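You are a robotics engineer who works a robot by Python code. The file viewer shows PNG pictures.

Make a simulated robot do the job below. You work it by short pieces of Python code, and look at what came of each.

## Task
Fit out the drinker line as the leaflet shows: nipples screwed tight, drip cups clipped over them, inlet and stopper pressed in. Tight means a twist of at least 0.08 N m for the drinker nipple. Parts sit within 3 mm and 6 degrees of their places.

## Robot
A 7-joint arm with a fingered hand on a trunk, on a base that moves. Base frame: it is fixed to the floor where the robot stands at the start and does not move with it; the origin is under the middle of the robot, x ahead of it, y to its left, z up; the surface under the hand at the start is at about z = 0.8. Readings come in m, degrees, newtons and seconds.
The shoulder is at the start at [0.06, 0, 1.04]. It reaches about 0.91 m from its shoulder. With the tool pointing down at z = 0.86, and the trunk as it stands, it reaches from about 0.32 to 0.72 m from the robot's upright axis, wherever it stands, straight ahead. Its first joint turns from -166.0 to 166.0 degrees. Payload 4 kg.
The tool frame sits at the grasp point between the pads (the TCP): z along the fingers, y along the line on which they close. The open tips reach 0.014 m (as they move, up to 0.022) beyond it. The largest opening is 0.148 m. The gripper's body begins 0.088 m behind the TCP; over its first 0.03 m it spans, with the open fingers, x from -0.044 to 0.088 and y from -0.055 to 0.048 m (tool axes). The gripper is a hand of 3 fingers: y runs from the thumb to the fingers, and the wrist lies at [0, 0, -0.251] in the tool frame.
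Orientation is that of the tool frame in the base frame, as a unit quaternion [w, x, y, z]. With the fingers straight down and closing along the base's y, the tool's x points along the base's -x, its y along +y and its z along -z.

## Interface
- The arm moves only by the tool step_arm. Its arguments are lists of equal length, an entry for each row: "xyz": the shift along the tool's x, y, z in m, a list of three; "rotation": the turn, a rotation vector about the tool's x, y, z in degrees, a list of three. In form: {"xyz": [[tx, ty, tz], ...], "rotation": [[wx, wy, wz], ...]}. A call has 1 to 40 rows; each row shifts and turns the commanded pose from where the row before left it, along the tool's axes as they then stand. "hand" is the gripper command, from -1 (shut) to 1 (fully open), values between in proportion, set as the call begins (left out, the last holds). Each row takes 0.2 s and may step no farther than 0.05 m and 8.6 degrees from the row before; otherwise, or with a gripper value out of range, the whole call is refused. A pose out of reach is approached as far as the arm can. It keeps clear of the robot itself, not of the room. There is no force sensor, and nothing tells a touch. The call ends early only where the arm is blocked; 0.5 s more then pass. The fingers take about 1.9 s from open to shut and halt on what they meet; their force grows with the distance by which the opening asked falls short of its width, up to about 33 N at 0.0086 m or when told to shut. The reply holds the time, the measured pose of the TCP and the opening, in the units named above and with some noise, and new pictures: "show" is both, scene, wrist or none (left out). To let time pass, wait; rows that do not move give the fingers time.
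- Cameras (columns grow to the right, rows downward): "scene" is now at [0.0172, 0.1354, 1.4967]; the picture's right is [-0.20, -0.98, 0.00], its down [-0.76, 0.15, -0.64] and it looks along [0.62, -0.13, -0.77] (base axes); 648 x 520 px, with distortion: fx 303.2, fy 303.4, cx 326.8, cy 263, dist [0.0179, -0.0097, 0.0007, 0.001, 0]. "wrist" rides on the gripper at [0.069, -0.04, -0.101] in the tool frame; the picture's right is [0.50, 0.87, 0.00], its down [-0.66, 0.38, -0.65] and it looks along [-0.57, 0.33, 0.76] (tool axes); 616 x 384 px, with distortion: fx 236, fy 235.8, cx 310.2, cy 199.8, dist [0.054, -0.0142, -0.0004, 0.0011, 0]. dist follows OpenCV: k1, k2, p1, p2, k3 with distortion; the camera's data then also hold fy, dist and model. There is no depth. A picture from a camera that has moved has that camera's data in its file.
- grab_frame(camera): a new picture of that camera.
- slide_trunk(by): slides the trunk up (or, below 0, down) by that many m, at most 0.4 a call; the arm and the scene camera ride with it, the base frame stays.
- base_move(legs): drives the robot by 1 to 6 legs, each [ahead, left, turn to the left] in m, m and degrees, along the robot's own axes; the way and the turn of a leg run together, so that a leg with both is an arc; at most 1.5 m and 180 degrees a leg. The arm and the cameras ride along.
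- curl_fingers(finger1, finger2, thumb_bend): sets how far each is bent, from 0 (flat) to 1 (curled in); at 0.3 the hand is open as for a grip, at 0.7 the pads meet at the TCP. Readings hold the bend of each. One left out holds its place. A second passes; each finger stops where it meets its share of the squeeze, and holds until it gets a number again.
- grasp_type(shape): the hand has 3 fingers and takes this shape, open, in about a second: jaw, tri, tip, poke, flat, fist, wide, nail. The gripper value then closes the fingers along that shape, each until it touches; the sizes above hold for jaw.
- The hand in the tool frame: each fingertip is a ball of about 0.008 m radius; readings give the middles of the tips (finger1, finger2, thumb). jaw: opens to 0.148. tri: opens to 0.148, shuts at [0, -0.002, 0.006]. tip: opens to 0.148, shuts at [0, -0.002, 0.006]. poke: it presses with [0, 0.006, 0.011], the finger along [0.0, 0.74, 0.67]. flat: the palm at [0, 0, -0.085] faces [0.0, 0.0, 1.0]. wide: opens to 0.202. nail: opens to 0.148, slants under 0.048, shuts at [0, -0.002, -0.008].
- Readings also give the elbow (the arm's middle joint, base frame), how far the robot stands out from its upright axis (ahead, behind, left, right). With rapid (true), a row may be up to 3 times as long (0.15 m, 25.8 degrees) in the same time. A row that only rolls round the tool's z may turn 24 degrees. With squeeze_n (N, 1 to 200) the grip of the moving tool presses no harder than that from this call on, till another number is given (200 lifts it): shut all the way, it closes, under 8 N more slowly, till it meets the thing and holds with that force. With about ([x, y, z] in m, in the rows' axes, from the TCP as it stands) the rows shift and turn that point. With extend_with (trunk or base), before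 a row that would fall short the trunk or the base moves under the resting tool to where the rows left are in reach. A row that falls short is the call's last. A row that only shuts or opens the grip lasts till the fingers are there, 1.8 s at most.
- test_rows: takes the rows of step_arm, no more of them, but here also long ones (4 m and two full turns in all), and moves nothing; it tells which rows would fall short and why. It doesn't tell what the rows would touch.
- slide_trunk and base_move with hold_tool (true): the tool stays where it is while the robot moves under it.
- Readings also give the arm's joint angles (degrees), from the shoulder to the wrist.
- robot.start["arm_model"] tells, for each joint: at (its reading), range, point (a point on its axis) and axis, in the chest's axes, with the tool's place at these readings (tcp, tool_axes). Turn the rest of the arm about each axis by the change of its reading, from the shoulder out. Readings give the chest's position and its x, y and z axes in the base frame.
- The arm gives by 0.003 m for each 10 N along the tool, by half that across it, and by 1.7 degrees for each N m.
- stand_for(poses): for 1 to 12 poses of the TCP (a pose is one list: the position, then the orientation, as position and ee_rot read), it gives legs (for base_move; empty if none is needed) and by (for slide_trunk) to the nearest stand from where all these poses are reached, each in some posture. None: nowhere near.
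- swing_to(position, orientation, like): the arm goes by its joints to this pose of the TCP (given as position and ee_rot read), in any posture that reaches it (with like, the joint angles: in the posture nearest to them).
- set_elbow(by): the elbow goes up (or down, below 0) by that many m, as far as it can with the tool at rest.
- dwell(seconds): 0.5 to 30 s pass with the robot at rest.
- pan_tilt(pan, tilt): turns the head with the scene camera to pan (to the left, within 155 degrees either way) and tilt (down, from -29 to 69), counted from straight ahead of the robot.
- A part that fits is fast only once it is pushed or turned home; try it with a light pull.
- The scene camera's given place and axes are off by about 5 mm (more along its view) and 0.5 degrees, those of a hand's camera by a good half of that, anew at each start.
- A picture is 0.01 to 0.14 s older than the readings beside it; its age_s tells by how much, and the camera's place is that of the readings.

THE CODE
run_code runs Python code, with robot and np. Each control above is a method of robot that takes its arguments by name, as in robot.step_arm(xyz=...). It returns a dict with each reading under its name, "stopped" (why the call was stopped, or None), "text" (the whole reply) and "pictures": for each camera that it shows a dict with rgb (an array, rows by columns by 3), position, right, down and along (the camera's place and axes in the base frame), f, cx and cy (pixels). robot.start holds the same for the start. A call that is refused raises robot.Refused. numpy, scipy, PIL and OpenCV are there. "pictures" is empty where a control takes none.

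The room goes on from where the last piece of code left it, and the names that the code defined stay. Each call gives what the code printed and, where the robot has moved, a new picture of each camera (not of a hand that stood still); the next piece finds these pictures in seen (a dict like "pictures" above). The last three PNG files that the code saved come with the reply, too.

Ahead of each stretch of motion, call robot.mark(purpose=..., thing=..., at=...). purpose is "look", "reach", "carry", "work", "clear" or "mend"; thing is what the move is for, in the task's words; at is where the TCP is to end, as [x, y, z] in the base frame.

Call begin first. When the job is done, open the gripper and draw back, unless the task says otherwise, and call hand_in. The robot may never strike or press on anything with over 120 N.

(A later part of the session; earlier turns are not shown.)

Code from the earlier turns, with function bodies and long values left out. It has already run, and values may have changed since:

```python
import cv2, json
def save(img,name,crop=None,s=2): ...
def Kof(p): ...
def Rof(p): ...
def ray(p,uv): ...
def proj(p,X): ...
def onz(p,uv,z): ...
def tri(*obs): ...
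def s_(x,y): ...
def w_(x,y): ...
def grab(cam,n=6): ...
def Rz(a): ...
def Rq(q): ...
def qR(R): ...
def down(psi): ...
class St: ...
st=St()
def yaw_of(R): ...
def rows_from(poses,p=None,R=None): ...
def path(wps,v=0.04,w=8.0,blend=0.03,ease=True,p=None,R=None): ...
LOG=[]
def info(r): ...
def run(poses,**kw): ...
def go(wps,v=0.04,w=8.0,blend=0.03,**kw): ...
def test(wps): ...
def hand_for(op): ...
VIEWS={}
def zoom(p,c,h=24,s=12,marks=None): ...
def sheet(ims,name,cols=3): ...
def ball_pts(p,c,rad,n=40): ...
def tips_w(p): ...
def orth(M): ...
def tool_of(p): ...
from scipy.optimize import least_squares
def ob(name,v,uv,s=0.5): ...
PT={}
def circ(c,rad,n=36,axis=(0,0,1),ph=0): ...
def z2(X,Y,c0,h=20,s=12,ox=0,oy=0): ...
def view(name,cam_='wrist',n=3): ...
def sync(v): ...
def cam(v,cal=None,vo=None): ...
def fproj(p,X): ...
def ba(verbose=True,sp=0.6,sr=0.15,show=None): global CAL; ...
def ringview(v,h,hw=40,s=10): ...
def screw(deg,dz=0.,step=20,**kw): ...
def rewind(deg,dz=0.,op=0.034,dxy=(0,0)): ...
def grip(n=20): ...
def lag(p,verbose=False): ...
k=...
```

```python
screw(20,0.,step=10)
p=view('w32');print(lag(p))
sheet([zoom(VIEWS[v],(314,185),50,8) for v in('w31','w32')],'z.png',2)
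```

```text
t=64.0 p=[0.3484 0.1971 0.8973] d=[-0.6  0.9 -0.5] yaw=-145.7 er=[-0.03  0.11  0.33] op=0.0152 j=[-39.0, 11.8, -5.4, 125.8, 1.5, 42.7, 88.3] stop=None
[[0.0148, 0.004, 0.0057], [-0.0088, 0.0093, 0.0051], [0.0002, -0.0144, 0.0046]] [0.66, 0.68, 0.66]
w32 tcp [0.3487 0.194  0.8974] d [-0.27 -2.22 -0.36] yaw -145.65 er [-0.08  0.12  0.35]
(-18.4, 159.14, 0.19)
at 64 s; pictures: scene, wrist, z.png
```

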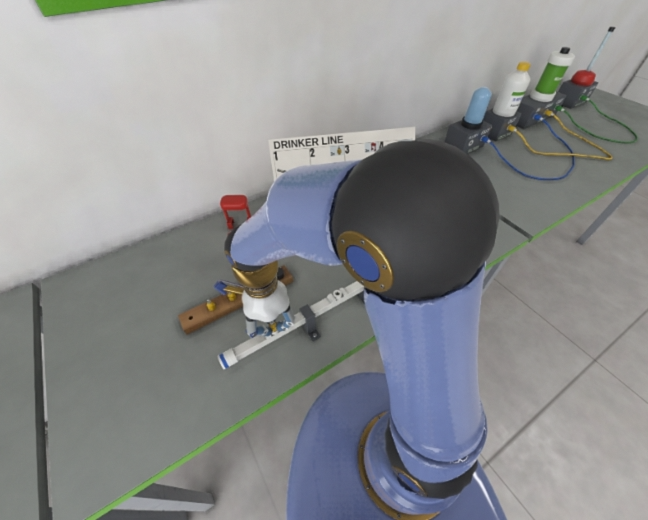

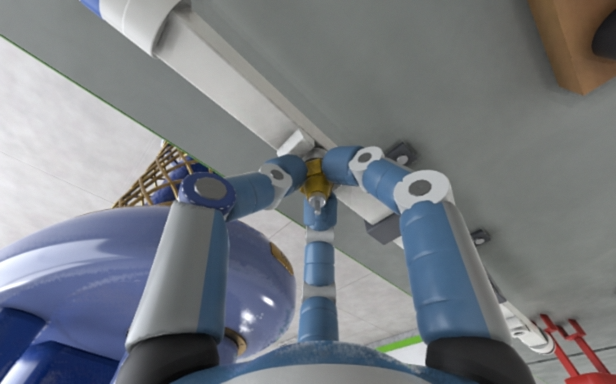

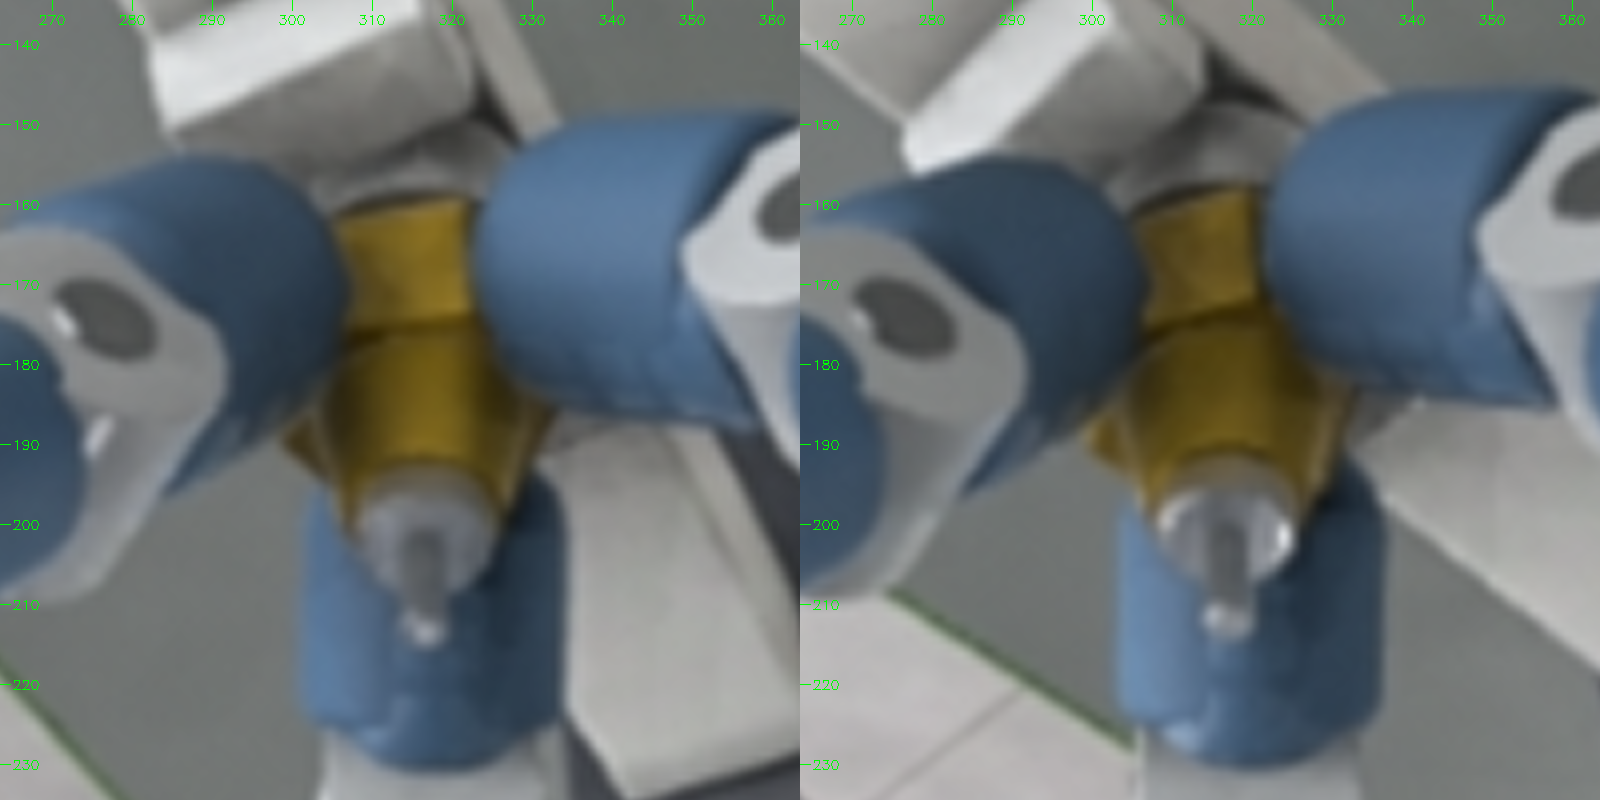

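```python
robot.mark(purpose='clear',thing='drinker nipple',at=[0.349,0.196,0.93])
r=run([(st.p,st.R)],hand=hand_for(0.038))
p=view('w33');print(lag(p))
sheet([zoom(VIEWS[v],(314,185),50,8) for v in('w32','w33')],'z.png',2)
```

```text
t=65.4 p=[0.3516 0.1978 0.8976] d=[ 2.6  1.6 -0.2] yaw=-145.9 er=[-0.    0.    0.08] op=0.0393 j=[-39.0, 11.9, -5.3, 125.4, 1.7, 42.8, 88.4] stop=None
w33 tcp [0.3498 0.1957 0.8992] d [ 0.81 -0.47  1.4 ] yaw -145.86 er [-0.01  0.04  0.14]
(-8.5, 162.3, 0.43)
at 65 s; pictures: scene, wrist, z.png
```

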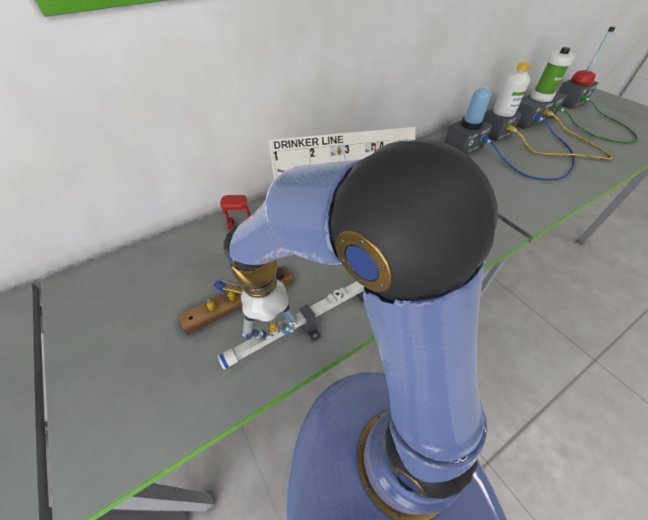

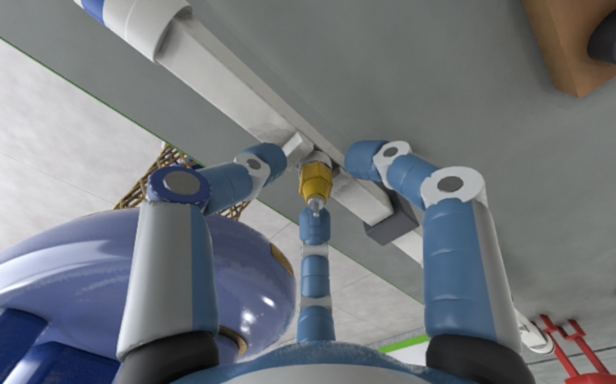

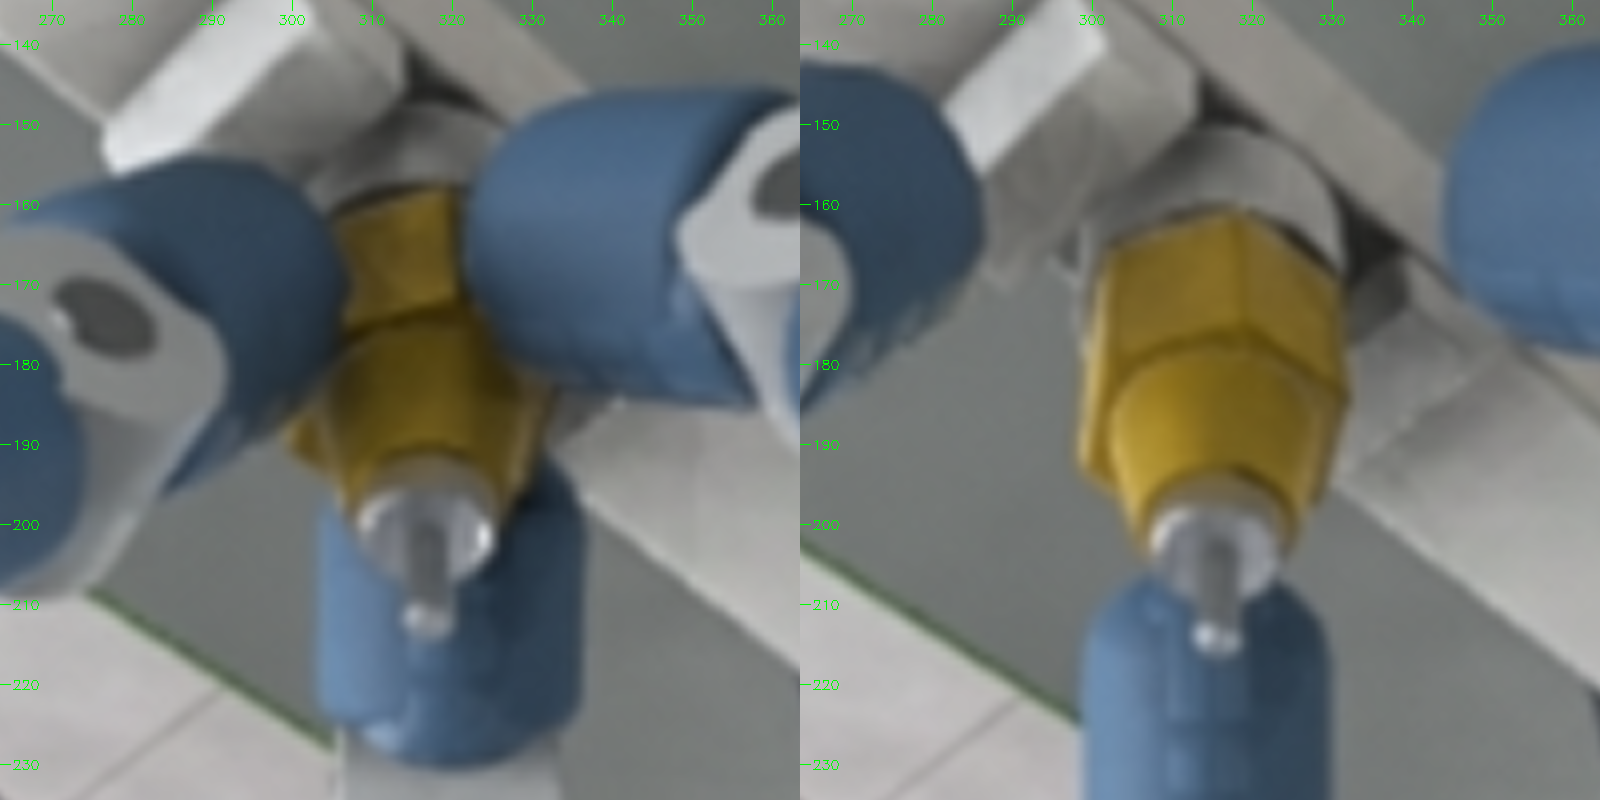

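```python
def gray(p): return cv2.cvtColor(p['rgb'],cv2.COLOR_RGB2GRAY)
def relpose(va,vb,patches,win=21):
    A=cam(va,vo=np.zeros(6));B=VIEWS[vb]
    pa=np.array([u for u,z in patches],np.float32).reshape(-1,1,2)
    ga,gb=gray(VIEWS[va]).astype(float),gray(B).astype(float); gb=np.clip(gb*ga.mean()/gb.mean(),0,255)
    pb,s,e=cv2.calcOpticalFlowPyrLK(ga.astype(np.uint8),gb.astype(np.uint8),pa,None,winSize=(win,win),maxLevel=1,criteria=(3,50,1e-4))
    X=np.array([onz(A,u,z) for u,z in patches]); gx=cv2.Sobel(ga,cv2.CV_64F,1,0)/8;gy=cv2.Sobel(ga,cv2.CV_64F,0,1)/8; Ls=[]
    for (u,z) in patches:
        x,y=int(u[0]),int(u[1]);h=win//2;a=gx[max(y-h,0):y+h+1,max(x-h,0):x+h+1].ravel();b=gy[max(y-h,0):y+h+1,max(x-h,0):x+h+1].ravel()
        w,V=np.linalg.eigh(np.array([[a@a,a@b],[a@b,b@b]])); Ls.append((V/np.sqrt(0.05**2+60/w)).T)
    def res(x): 
        e=fproj(cam(va,vo=x),X)-pb[:,0]; return np.concatenate([L@q for L,q in zip(Ls,e)])
    s=least_squares(res,np.zeros(6),loss='soft_l1'); sd=np.sqrt(np.diag(np.linalg.inv(s.jac.T@s.jac)))
    print(va,vb,'shift mm, turn deg',s.x,'sd',sd,'cost',round(s.cost,1),len(patches)); return s.x
pat=[((583,90),0.823),((560,70),0.81),((604,45),0.83),((165,52),0.86),((186,14),0.86),((95,15),0.865),((402,158),0.805),((481,237),0.805),((385,237),0.87),((545,320),0.83),((572,328),0.83),((540,345),0.86),
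     ((40,60),0.8),((100,110),0.8),((400,345),0.3),((160,170),0.3),((135,195),0.3),((280,258),0.35),((265,300),0.3),((250,345),0.2),((40,320),0.4),((320,120),0.86),((60,215),0.3),((345,270),0.0)]
relpose('w32','w33',pat);relpose('w32','w22',pat);relpose('w33','w22',pat)
```

```text
w32 w33 shift mm, turn deg [ 1.5712  1.9156  0.8433  0.1094 -0.0248 -0.1702] sd [0.052  0.0479 0.0591 0.0094 0.0137 0.0069] cost 1861.9 24
w32 w22 shift mm, turn deg [ 1.0427  0.7228  1.1363  0.0797  0.0123 -0.5121] sd [0.058  0.0515 0.0761 0.0114 0.0127 0.0097] cost 153.5 24
w33 w22 shift mm, turn deg [-0.5883 -1.2695  0.3504 -0.0118  0.0183 -0.359 ] sd [0.0398 0.0264 0.0429 0.0087 0.0129 0.006 ] cost 1046.4 24
at 65 s; pictures: none, as the robot has not moved
```

```python
def unwind_path(pts,yaw0,yaw1,n,yfrac=(0.0,0.85),blend=0.025):
    """positions along pts (eased), yaw from yaw0 to yaw1 (unwrapped), n rows"""
    P=np.array([st.p]+[np.array(q,float) for q in pts]); T=np.r_[0,np.cumsum(np.linalg.norm(np.diff(P,axis=0),axis=1))]; tot=T[-1]
    wt=np.ones(n);wt[0]=.6;wt[-1]=.3;wt[-2]=.65; s=np.cumsum(wt)/wt.sum()
    out=[]
    for i,f in enumerate(s):
        t=min(f*tot,tot); b=min(blend,t,tot-t); ts=np.linspace(t-b,t+b,9)
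        q=np.array([np.interp(ts,T,P[:,k]).mean() for k in range(3)])
        g=np.clip(((i+1)/n-yfrac[0])/(yfrac[1]-yfrac[0]),0,1); g=0.75*g+0.25*(3*g*g-2*g**3)
        out.append((q,down(yaw0+(yaw1-yaw0)*g)))
    return out
def steps(P):
    X,W=rows_from(P); print(len(P),'rows; max step',np.linalg.norm(X,axis=1).max().round(4),np.linalg.norm(W,axis=1).max().round(1))
st.p=st.p+[0.0004,0.0008,0.0003]
n=PT['n2']; g=np.array([n[0],n[1],0.8395])
P=unwind_path([[0.3494,0.197,0.962],[n[0],n[1],0.93],g],-146,81.2,17,(0.0,0.85));steps(P)
for q,R in P: print(q,round(yaw_of(R)))
test(P)
```

```text
17 rows; max step 0.0227 17.7
[0.3494 0.197  0.9117] -133
[0.3494 0.197  0.9344] -119
[0.3523 0.2006 0.9516] -104
[0.361  0.2113 0.9581] -88
[0.3745 0.228  0.9555] -71
[0.3886 0.2454 0.9518] -54
[0.4026 0.2628 0.9482] -36
[0.4167 0.2802 0.9445] -19
[0.4308 0.2976 0.9408] -1
[0.4449 0.3151 0.9372] 16
[0.4587 0.3322 0.9332] 32
[0.4684 0.3441 0.9236] 48
[0.4724 0.349  0.9063] 63
[0.4725 0.3492 0.8837] 76
[0.4725 0.3492 0.861 ] 81
[0.4725 0.3492 0.8463] 81
[0.4725 0.3492 0.8395] 81
every row is in reach
fingertips at the last pose, as now bent (base frame): [[0.456, 0.328, 0.833], [0.462, 0.375, 0.833], [0.499, 0.346, 0.833]]
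at 65 s; pictures: scene, wrist
```

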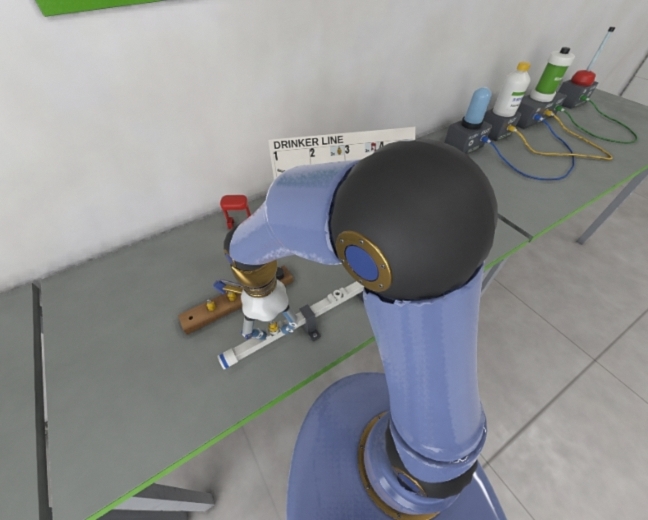

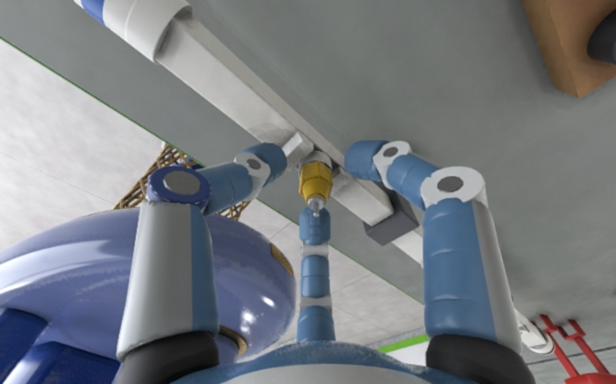

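```python
robot.mark(purpose='reach',thing='drinker nipple',at=g.tolist())
P=unwind_path([[0.3494,0.197,0.962],[n[0],n[1],0.93],[n[0],n[1],0.868]],-146,81.2,17,(0.0,0.92));steps(P)
r=run(P,rapid=True)
view('w34');c=cam('w34')
M=np.vstack([n,circ([n[0],n[1],0.8365],0.010,6,ph=21.2)])
sheet([zoom(c,proj(c,n+[0,0,-0.018]),30,12,proj(c,M)),zoom(c,proj(c,PT['n3']),30,12,proj(c,PT['n3']))],'z.png',2);print(proj(c,n),proj(c,PT['n3']))
```

```text
17 rows; max step 0.0208 16.3
t=69.2 p=[0.4714 0.3499 0.8671] d=[-1.1  0.7 -0.9] yaw=81.2 er=[-0.15  0.17  0.04] op=0.0393 j=[-22.2, 45.2, 28.7, 81.5, -23.2, 59.4, -115.6] stop=None
w34 tcp [0.4722 0.351  0.8668] d [-0.27  1.88 -1.16] yaw 81.26 er [-0.15  0.16  0.06]
[315.2894 178.3145] [317.7119  74.4307]
at 69 s; pictures: scene, wrist, z.png
```

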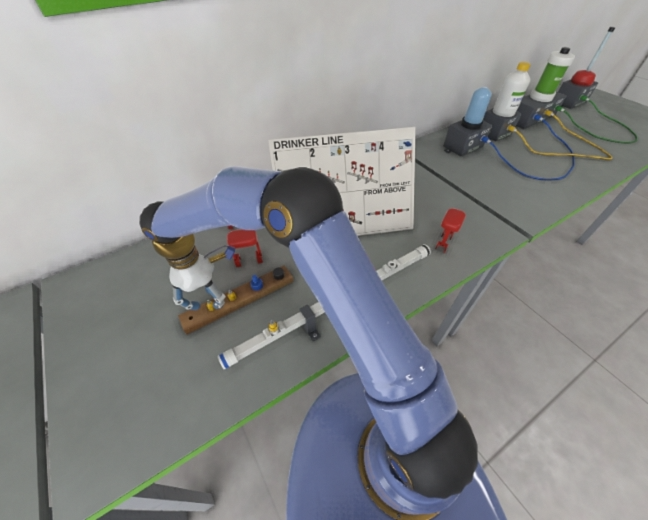

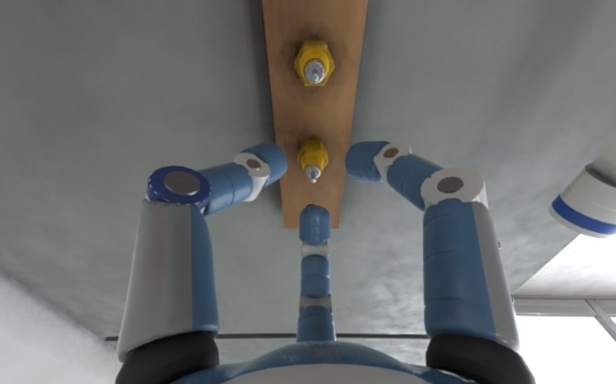

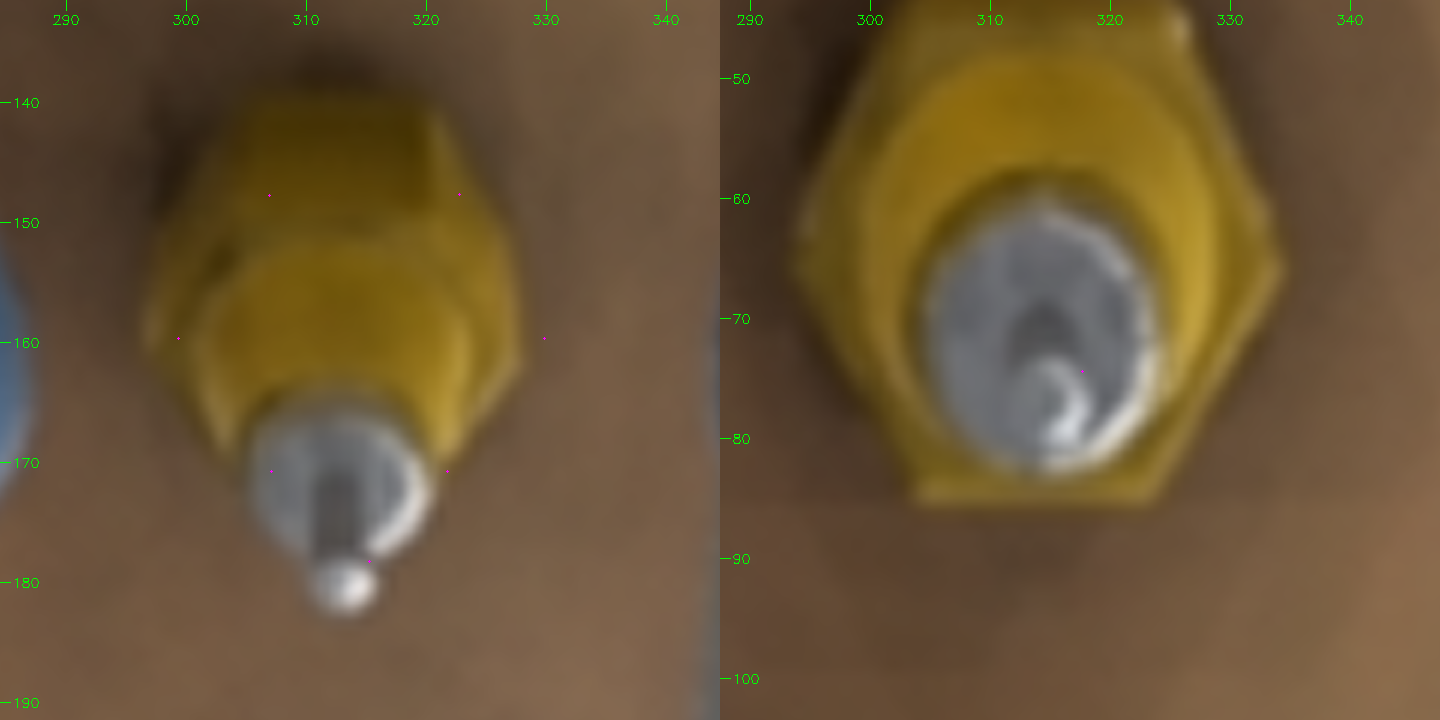

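```python
X=onz(c,(313.0,180.2),0.8577); off=X-c['tcp']; print(off*1000)
N3=onz(c,(314.6,77.0),0.8577); N3cmd=st.p+(N3-c['tcp']); print(N3,N3cmd)
tgt=np.array([st.p[0]+off[0],st.p[1]+off[1],0.8398])
go([(tgt,down(81.2))],v=0.02)
view('w35')
grip(20)
print(lag(view('w36')))
sheet([zoom(VIEWS[v],(314,185),50,8) for v in('w35','w36')],'z.png',2)
```

```text
[ 1.0902 -0.2988 -9.1449]
[0.4931 0.2994 0.8577] [0.4933 0.2975 0.8589]
t=70.0 p=[0.4725 0.3498 0.8379] d=[-1.   0.9 -1.9] yaw=81.1 er=[-0.24  0.1  -0.12] op=0.0393 j=[-22.6, 47.6, 27.7, 82.5, -24.3, 56.3, -114.8] stop=None
w35 tcp [0.4714 0.3486 0.8399] d [-2.11 -0.23  0.06] yaw 81.14 er [-0.19  0.28 -0.06]
t=71.5 p=[0.4722 0.3497 0.838 ] d=[-1.3  0.8 -1.8] yaw=81.2 er=[-0.06  0.25 -0.03] op=0.0153 j=[-22.5, 47.5, 27.8, 82.7, -24.3, 56.1, -114.8] stop=None
[[0.0113, 0.0066, 0.0055], [-0.0116, 0.0069, 0.0058], [-0.0006, -0.0164, 0.0048]]
w36 tcp [0.4712 0.3485 0.8399] d [-2.37 -0.32  0.12] yaw 81.18 er [-0.12  0.23 -0.02]
(-2.5, 161.47, 0.16)
at 72 s; pictures: scene, wrist, z.png
```

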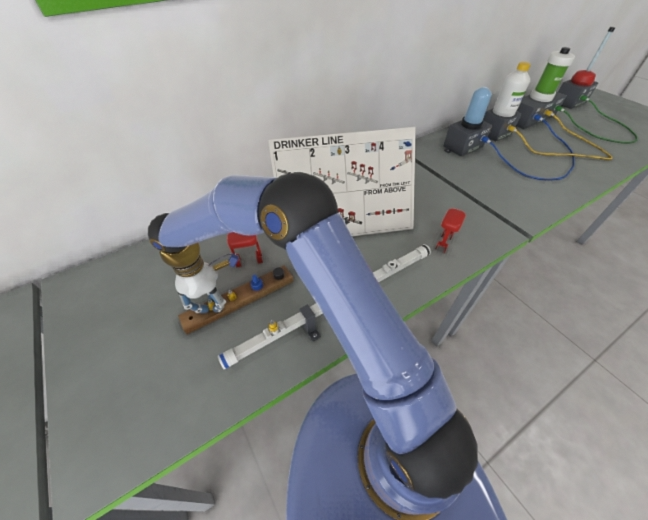

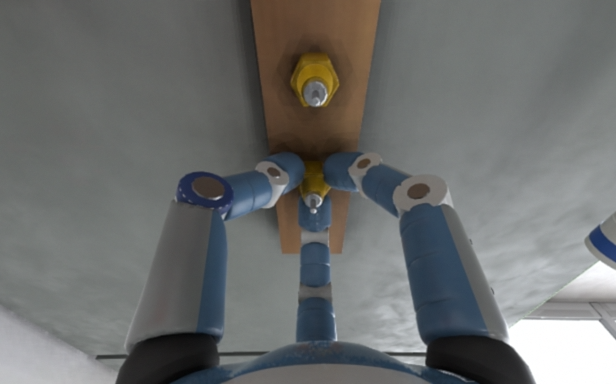

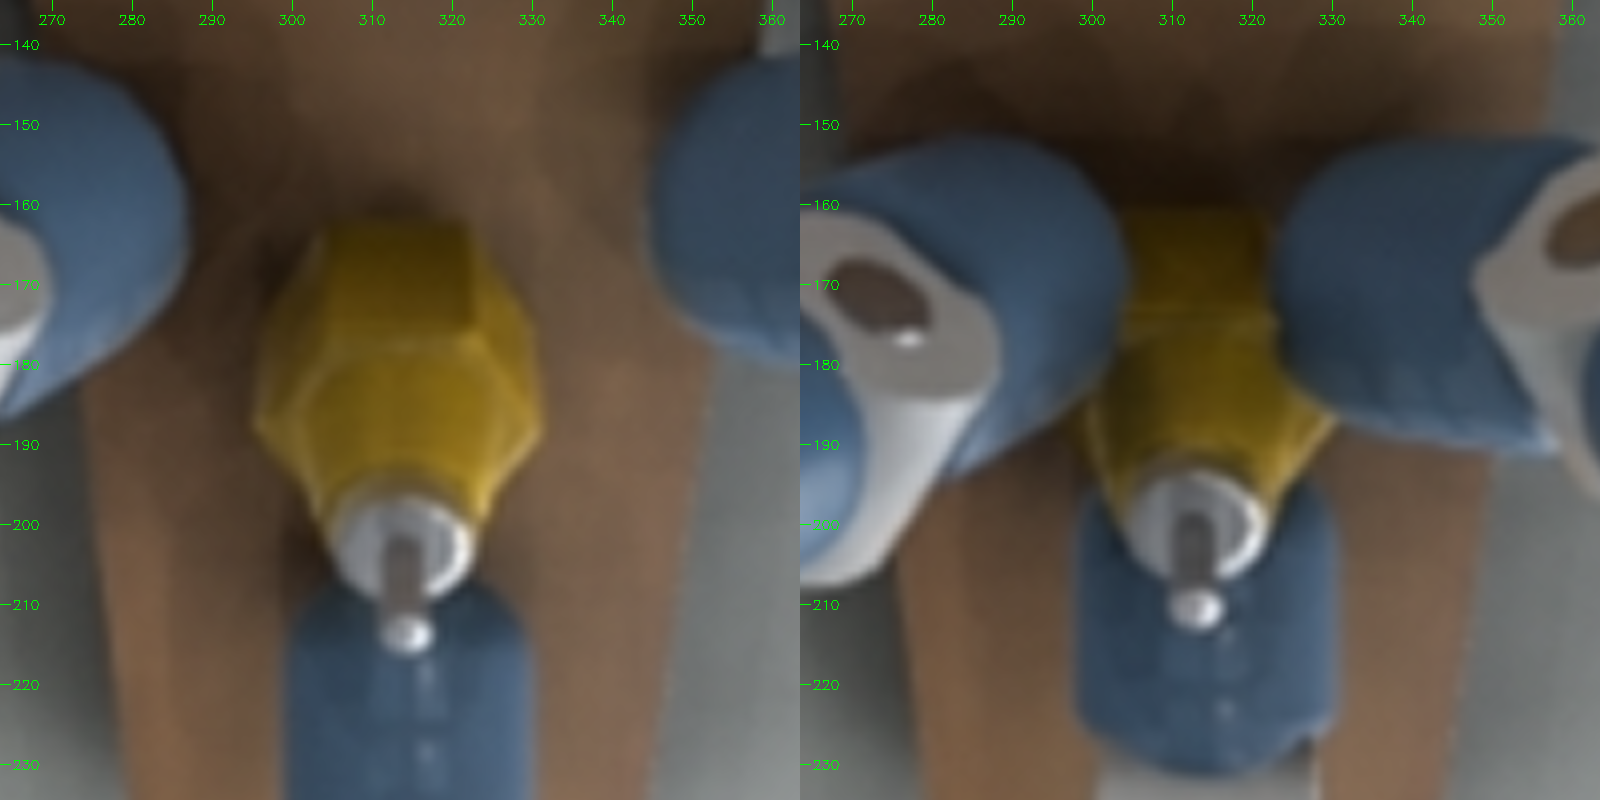

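```python
h=PT['h2']
robot.mark(purpose='carry',thing='drinker nipple',at=[h[0],h[1],0.905])
p=st.p.copy()
P=[(p+[0,0,0.006],st.R),(p+[0,0,0.016],st.R),(p+[0,0,0.032],st.R)]
P+=path([(p+[-0.003,-0.012,0.10],down(82)),([h[0],h[1],0.945],down(88))],p=P[-1][0],R=st.R)
r=run(P);print(r['text'].split('\n')[9])
view('w37');c=cam('w37')
M=np.vstack([h,circ(h,0.0106)])
sheet([zoom(c,(314,175),50,9,proj(c,M)),zoom(c,proj(c,h),25,18,proj(c,M))],'z.png',2);print(proj(c,h),lag(c))
```

```text
t=75.0 p=[0.4107 0.0367 0.9444] d=[ 0.2 -0.4 -0.6] yaw=88.2 er=[-0.24 -0.08  0.22] op=0.0143 j=[23.4, 8.2, 31.7, 121.7, -5.8, 51.4, -166.6] stop=None
joints allow a turn about the tool's z of: [340.0, -10.0]
w37 tcp [0.4109 0.0366 0.9456] d [ 0.41 -0.5   0.65] yaw 88.17 er [-0.29 -0.09  0.17]
[313.6331 139.2927] (1.7, 160.62, 0.2)
at 75 s; pictures: scene, wrist, z.png
```

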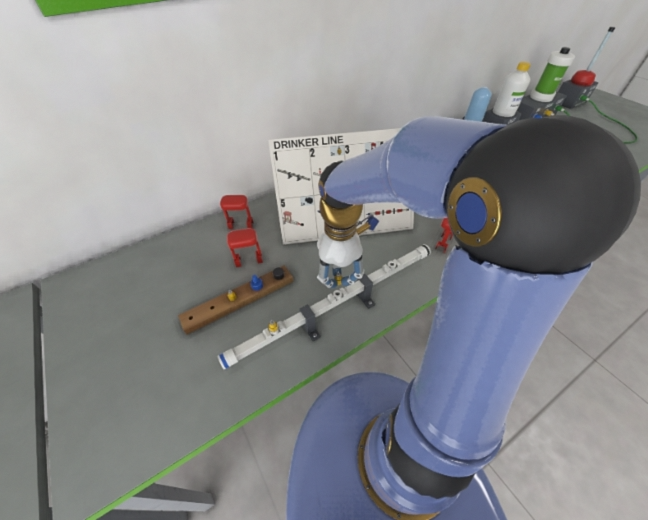

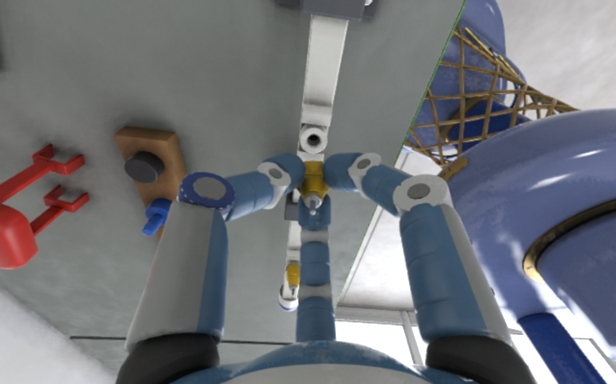

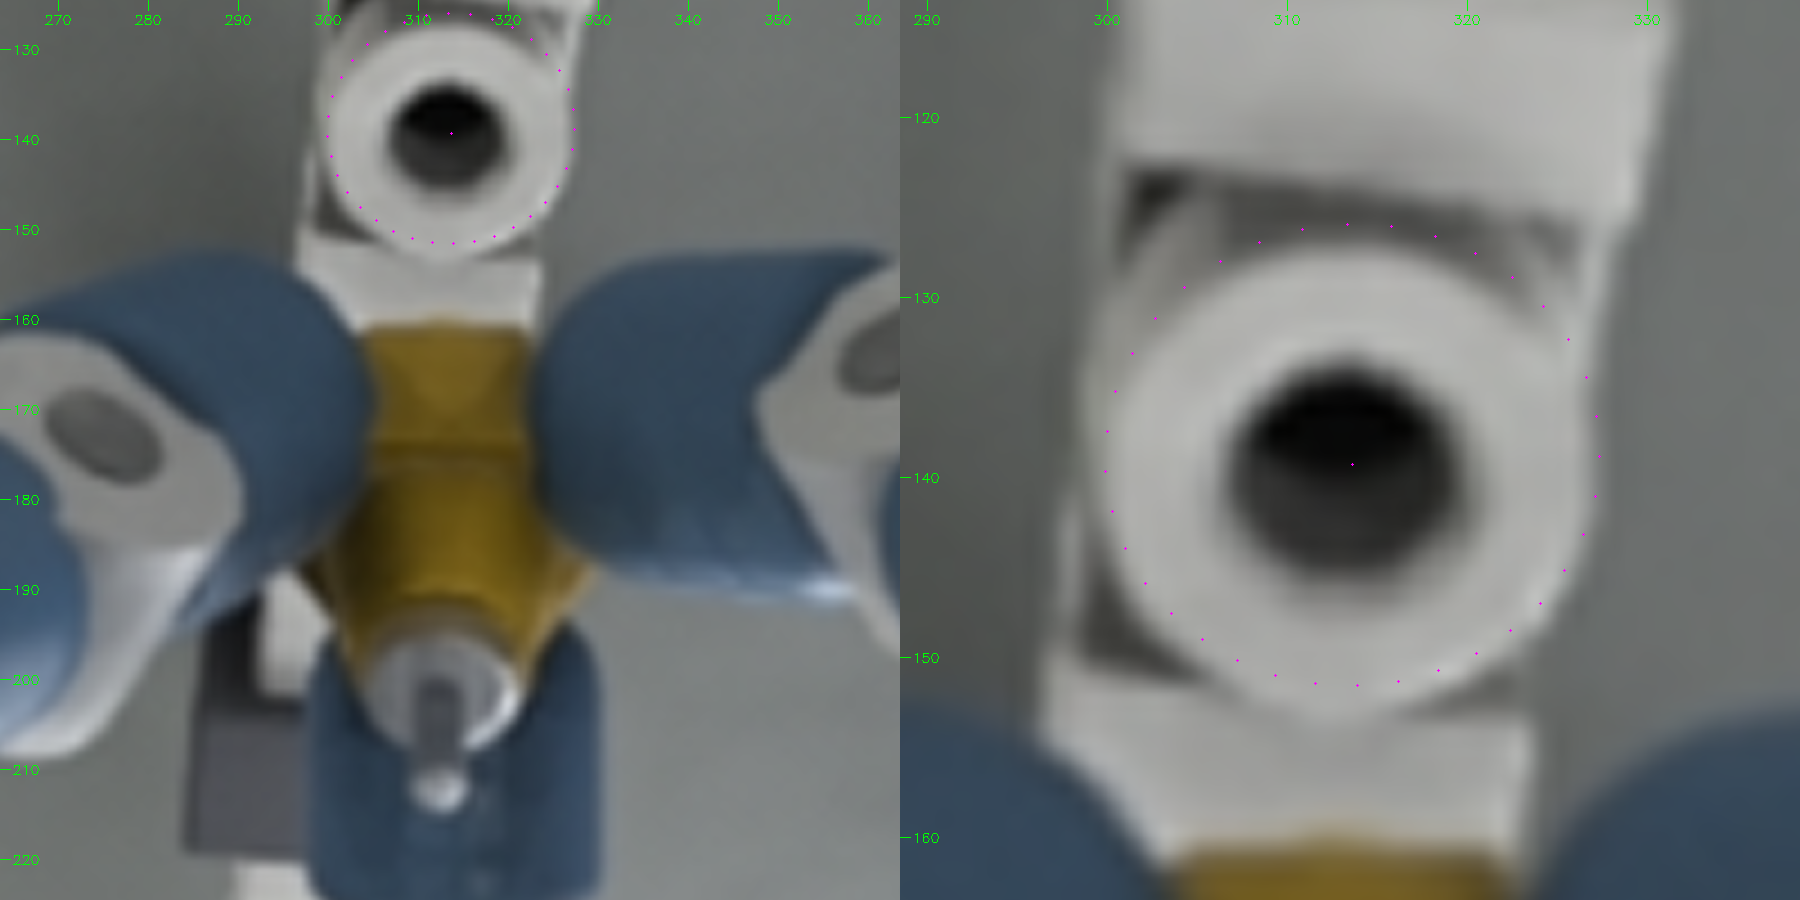

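```python
ob('h2','w37',(313.2,140.4),0.3)
X=onz(c,(313.2,140.4),0.881); off=X-c['tcp']; print(X,off*1000)
H2=np.r_[(st.p+off)[:2],0.]
side=c['right']*[1,1,0]*0.0009
tgt=H2+side
P=path([(tgt+[0,0,0.910],down(88))],v=0.015)+[(tgt+[0,0,z],down(88)) for z in(0.907,0.9045,0.903)]
r=run(P)
view('w38');print(lag(VIEWS['w38']))
sheet([ringview('w8',PT['h1'],50,8),ringview('w38',PT['h1'],50,8)],'z.png',2)
```

```text
[0.4105 0.0379 0.881 ] [ -0.4677   1.3139 -64.6495]
t=76.8 p=[0.4102 0.038  0.9034] d=[0.9 0.1 0.4] yaw=88.2 er=[-0.24 -0.08  0.22] op=0.0144 j=[21.6, 12.9, 30.8, 125.0, -9.8, 44.2, -162.6] stop=None
w38 tcp [0.4101 0.0378 0.904 ] d [ 0.84 -0.11  0.97] yaw 88.20 er [-0.29 -0.21  0.2 ]
(-0.7, 161.01, 0.09)
at 77 s; pictures: scene, wrist, z.png
```

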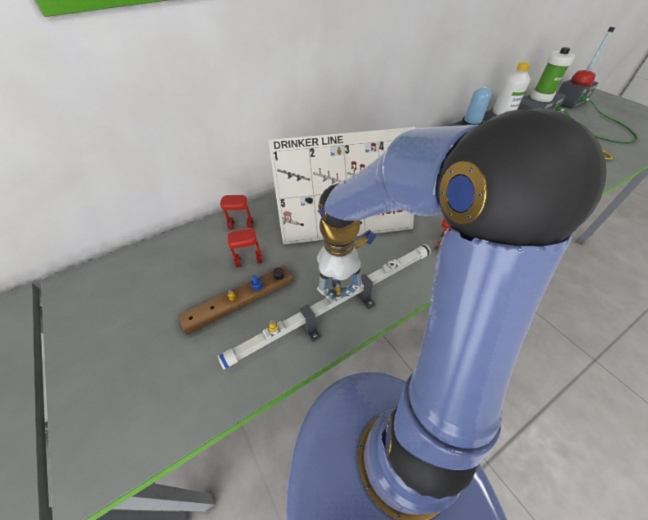

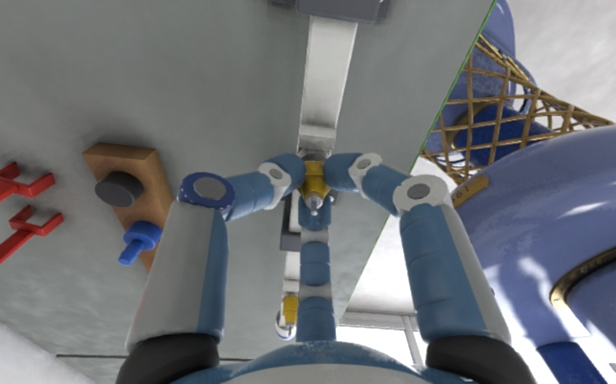

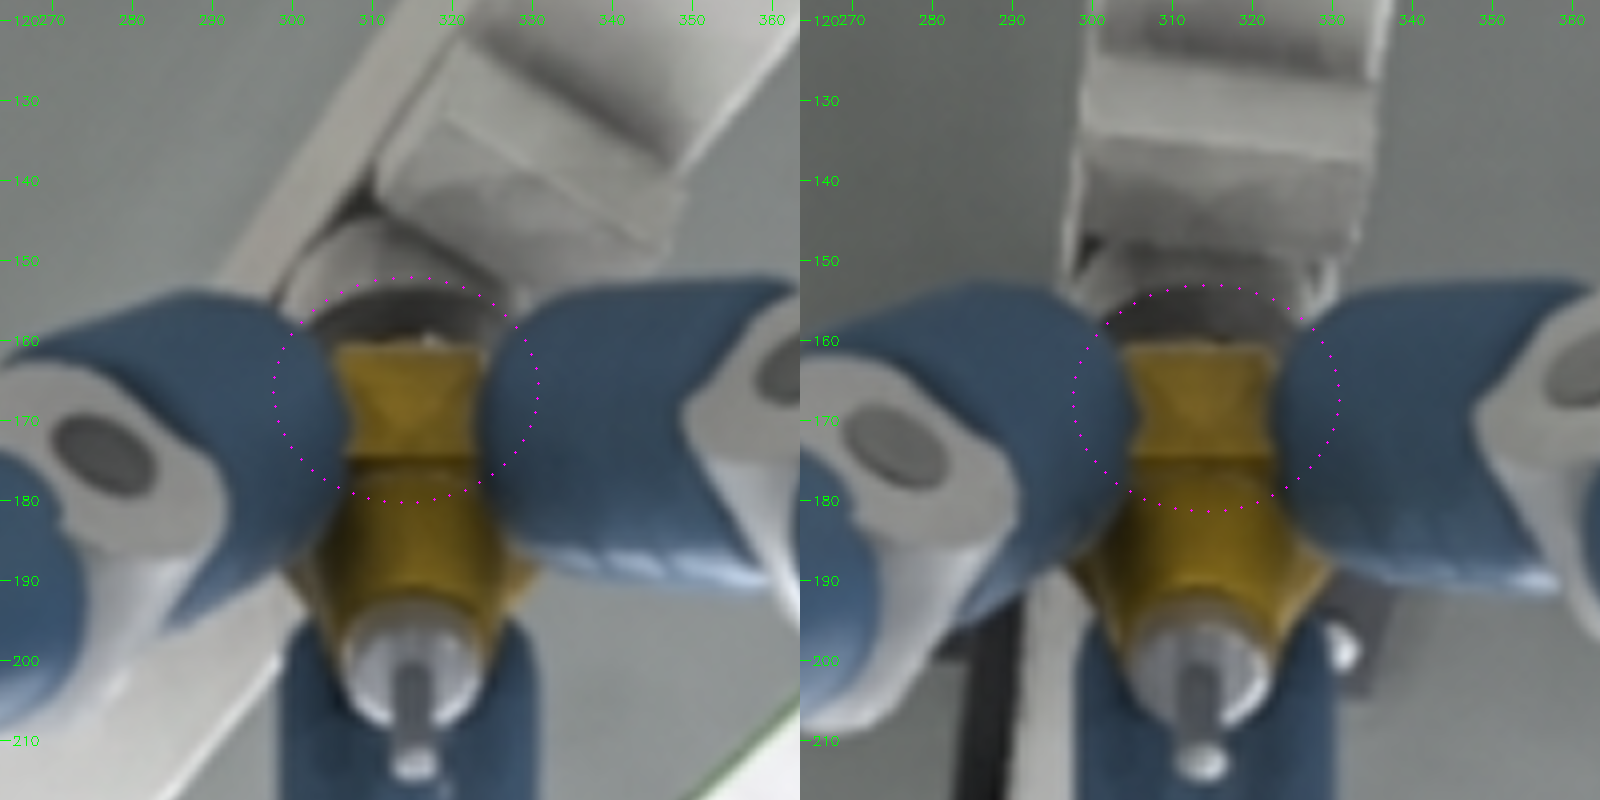

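```python
robot.mark(purpose='work',thing='drinker nipple',at=[H2[0],H2[1],0.897])
def screw(deg,dz=0.,step=22,dxy=(0,0),**kw):
    """clockwise (seen from above) by deg, sinking dz in all"""
    mv=bool(dz or np.any(dxy))
    nz=max(1,int(np.ceil(abs(dz)/0.0008))) if mv else 0
    n=int(np.ceil(max(abs(deg)-8*nz,0)/step)); a=(deg-8*nz)/n if n else 0
    seq=['r']*n
    for i in range(nz): seq.insert(int(round(i*len(seq)/nz)),'z')
    X=[];W=[];R=st.R.copy();D=np.array([dxy[0],dxy[1],-dz])
    for s in seq:
        w=float(a) if s=='r' else (8. if n else deg/nz)
        X.append([0,0,0] if s=='r' else (R.T@D/nz).tolist());W.append([0,0,w]);R=R@Rz(w)
    r=robot.step_arm(xyz=X,rotation=W,**kw)
    st.p=st.p+D; st.R=R; st.last=r; LOG.append(r); info(r); print('   tips',r['fingertips'])
    if r['stopped']: print(r['text'])
    return r
screw(340,0.0015,dxy=(0.0005,0))
view('w39');print(lag(VIEWS['w39']))
sheet([zoom(VIEWS[v],(314,180),45,9) for v in('w38','w39')],'z.png',2)
```

```text
t=80.6 p=[0.4106 0.0375 0.9026] d=[ 0.8 -0.4  1.1] yaw=108.2 er=[0.13 0.19 0.23] op=0.0143 j=[-23.9, 12.3, -19.5, 124.7, 6.0, 44.0, 162.2] stop=None
   tips [[0.0116, 0.0068, 0.0047], [-0.0114, 0.0072, 0.0055], [-0.0002, -0.0141, 0.005]]
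w39 tcp [0.4102 0.0382 0.903 ] d [0.39 0.21 1.45] yaw 108.22 er [0.08 0.11 0.22]
(-1.3, 161.3, 0.11)
at 81 s; pictures: scene, wrist, z.png
```

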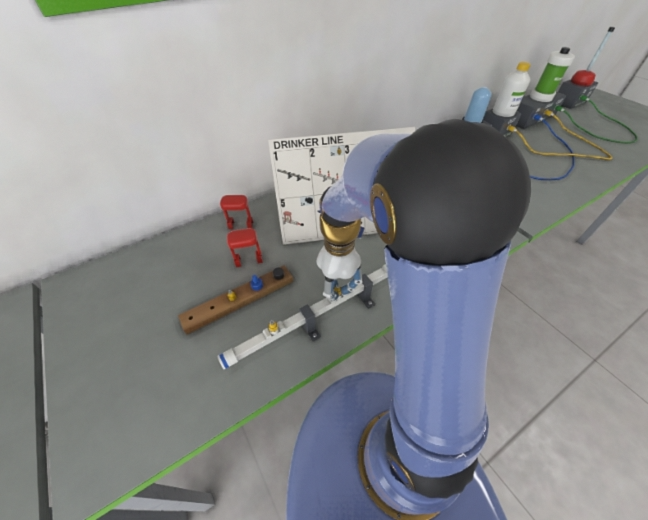

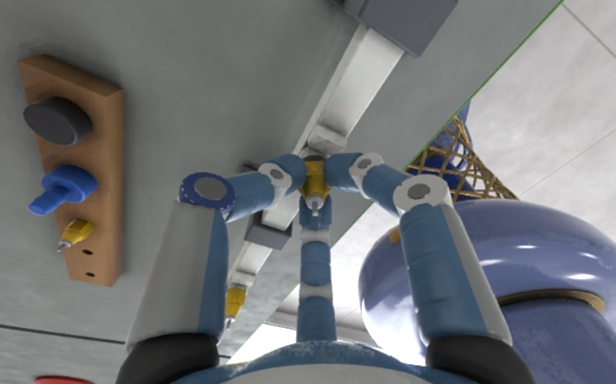

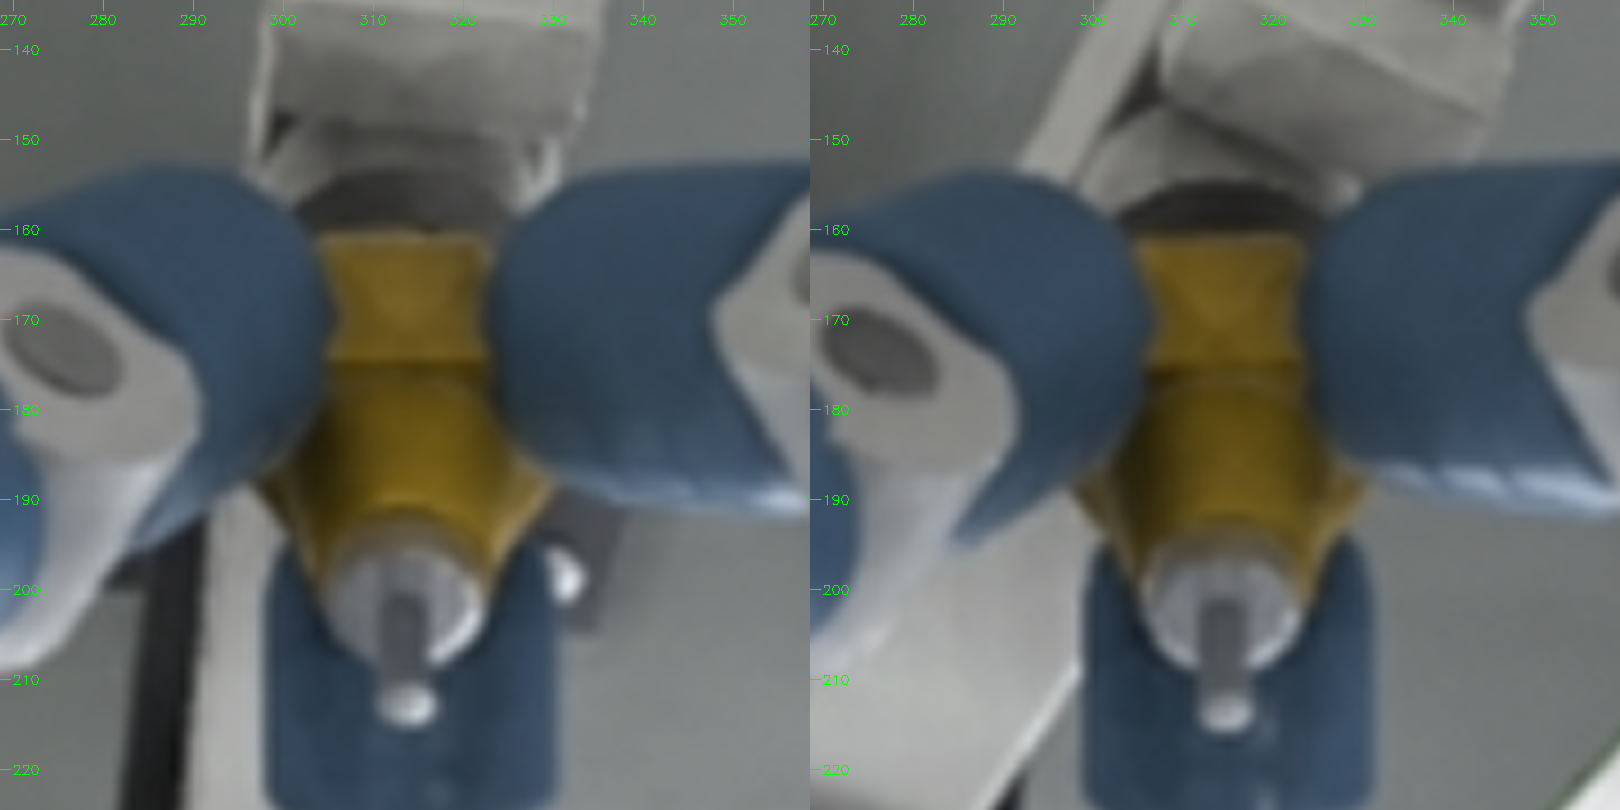

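```python
def strokes(tag,first_dz):
    out=[]
    for i in range(3):
        r=rewind(300,first_dz if i==0 else 0.0)
        if r['stopped']: return out
        L=lag(view(f'{tag}o{i}'));print('open',L)
        if abs(L[0])>6 or abs(L[1]-160.3)>2.5: print('CHECK');out.append(f'{tag}o{i}');return out
        grip(20)
        r=screw(300,0.00135)
        L=lag(view(f'{tag}s{i}'));print('turned',L);out+=[f'{tag}o{i}',f'{tag}s{i}']
        if r['stopped'] or abs(L[0])>5: print('CHECK');return out
    return out
o=strokes('wb',-0.0009)
sheet([zoom(VIEWS[v],(314,180),42,6) for v in o[0::2]+o[1::2]],'z.png',3)
```

```text
t=85.1 p=[0.4113 0.0384 0.9022] d=[ 1.5  0.5 -0.2] yaw=48.3 er=[0.1  0.05 0.31] op=0.0345 j=[14.8, 12.7, 23.0, 124.8, -7.0, 43.8, -125.5] stop=None
wbo0 tcp [0.4112 0.0378 0.902 ] d [ 1.46 -0.13 -0.42] yaw 48.23 er [ 0.08 -0.01  0.23]
open (-0.9, 162.63, 0.02)
t=86.8 p=[0.4116 0.0381 0.9017] d=[ 1.8  0.2 -0.7] yaw=48.1 er=[-0.15  0.06  0.05] op=0.0136 j=[14.7, 12.7, 22.9, 124.9, -7.1, 43.7, -125.3] stop=None
[[0.0125, 0.0074, 0.0048], [-0.0125, 0.0067, 0.0052], [-0.0006, -0.0128, 0.0056]]
t=90.3 p=[0.4112 0.0376 0.899 ] d=[ 1.4 -0.3 -2.1] yaw=108.0 er=[ 0.19 -0.13 -0.02] op=0.0131 j=[-24.9, 12.6, -20.7, 125.0, 6.8, 43.2, 161.8] stop=None
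   tips [[0.0125, 0.0074, 0.0048], [-0.0125, 0.0067, 0.0052], [-0.0002, -0.0122, 0.0049]]
wbs0 tcp [0.4111 0.038  0.9002] d [ 1.33  0.09 -0.88] yaw 107.85 er [ 0.25 -0.12 -0.15]
turned (0.8, 163.21, 0.15)
t=94.8 p=[0.4118 0.0392 0.9011] d=[2.  1.3 0. ] yaw=48.2 er=[0.06 0.15 0.16] op=0.0343 j=[14.6, 12.8, 22.8, 124.8, -6.9, 43.7, -125.6] stop=None
wbo1 tcp [0.4098 0.0387 0.9002] d [ 0.08  0.72 -0.81] yaw 48.38 er [0.09 0.14 0.38]
open (-1.2, 161.85, 0.02)
t=96.4 p=[0.4111 0.0383 0.9005] d=[ 1.3  0.4 -0.6] yaw=48.1 er=[0.21 0.09 0.05] op=0.0133 j=[14.5, 12.9, 22.7, 124.8, -7.0, 43.5, -125.4] stop=None
[[0.0125, 0.0076, 0.005], [-0.0121, 0.0065, 0.0058], [0.0011, -0.0128, 0.0049]]
t=99.9 p=[0.4109 0.0372 0.8991] d=[ 1.1 -0.7 -0.6] yaw=108.2 er=[-0.16 -0.03  0.23] op=0.0133 j=[-25.9, 12.9, -21.6, 125.0, 6.8, 43.3, 161.7] stop=None
   tips [[0.0125, 0.0076, 0.005], [-0.0128, 0.0059, 0.0045], [0.0011, -0.0128, 0.0049]]
wbs1 tcp [0.4103 0.0383 0.898 ] d [ 0.49  0.35 -1.75] yaw 108.21 er [-0.19  0.06  0.21]
turned (-1.0, 162.59, 0.12)
t=104.3 p=[0.4109 0.0375 0.8993] d=[ 1.1 -0.4 -0.4] yaw=48.5 er=[-0.1  -0.05  0.52] op=0.0351 j=[14.6, 13.0, 23.0, 125.0, -7.4, 43.2, -125.1] stop=None
wbo2 tcp [0.4102 0.0383 0.8977] d [ 0.46  0.35 -2.02] yaw 48.41 er [-0.13  0.01  0.41]
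open (-1.0, 162.29, 0.02)
t=105.8 p=[0.4107 0.0375 0.8992] d=[ 0.9 -0.4 -0.5] yaw=48.2 er=[-0.06 -0.15  0.16] op=0.0137 j=[14.5, 12.9, 22.9, 125.1, -7.4, 43.2, -124.8] stop=None
[[0.0124, 0.0068, 0.0059], [-0.0121, 0.0073, 0.0059], [-0.0007, -0.0149, 0.006]]
t=109.3 p=[0.4107 0.039  0.8979] d=[ 0.9  1.1 -0.5] yaw=107.8 er=[ 0.19 -0.13 -0.18] op=0.0138 j=[-26.1, 13.0, -22.0, 125.2, 7.4, 42.8, 161.3] stop=None
   tips [[0.0128, 0.0069, 0.005], [-0.0115, 0.0077, 0.0049], [-0.0004, -0.0143, 0.0043]]
wbs2 tcp [0.41   0.0378 0.8964] d [ 0.19 -0.13 -1.93] yaw 107.80 er [ 0.15 -0.18 -0.2 ]
turned (-0.4, 162.48, 0.09)
at 109 s; pictures: scene, wrist, z.png
```

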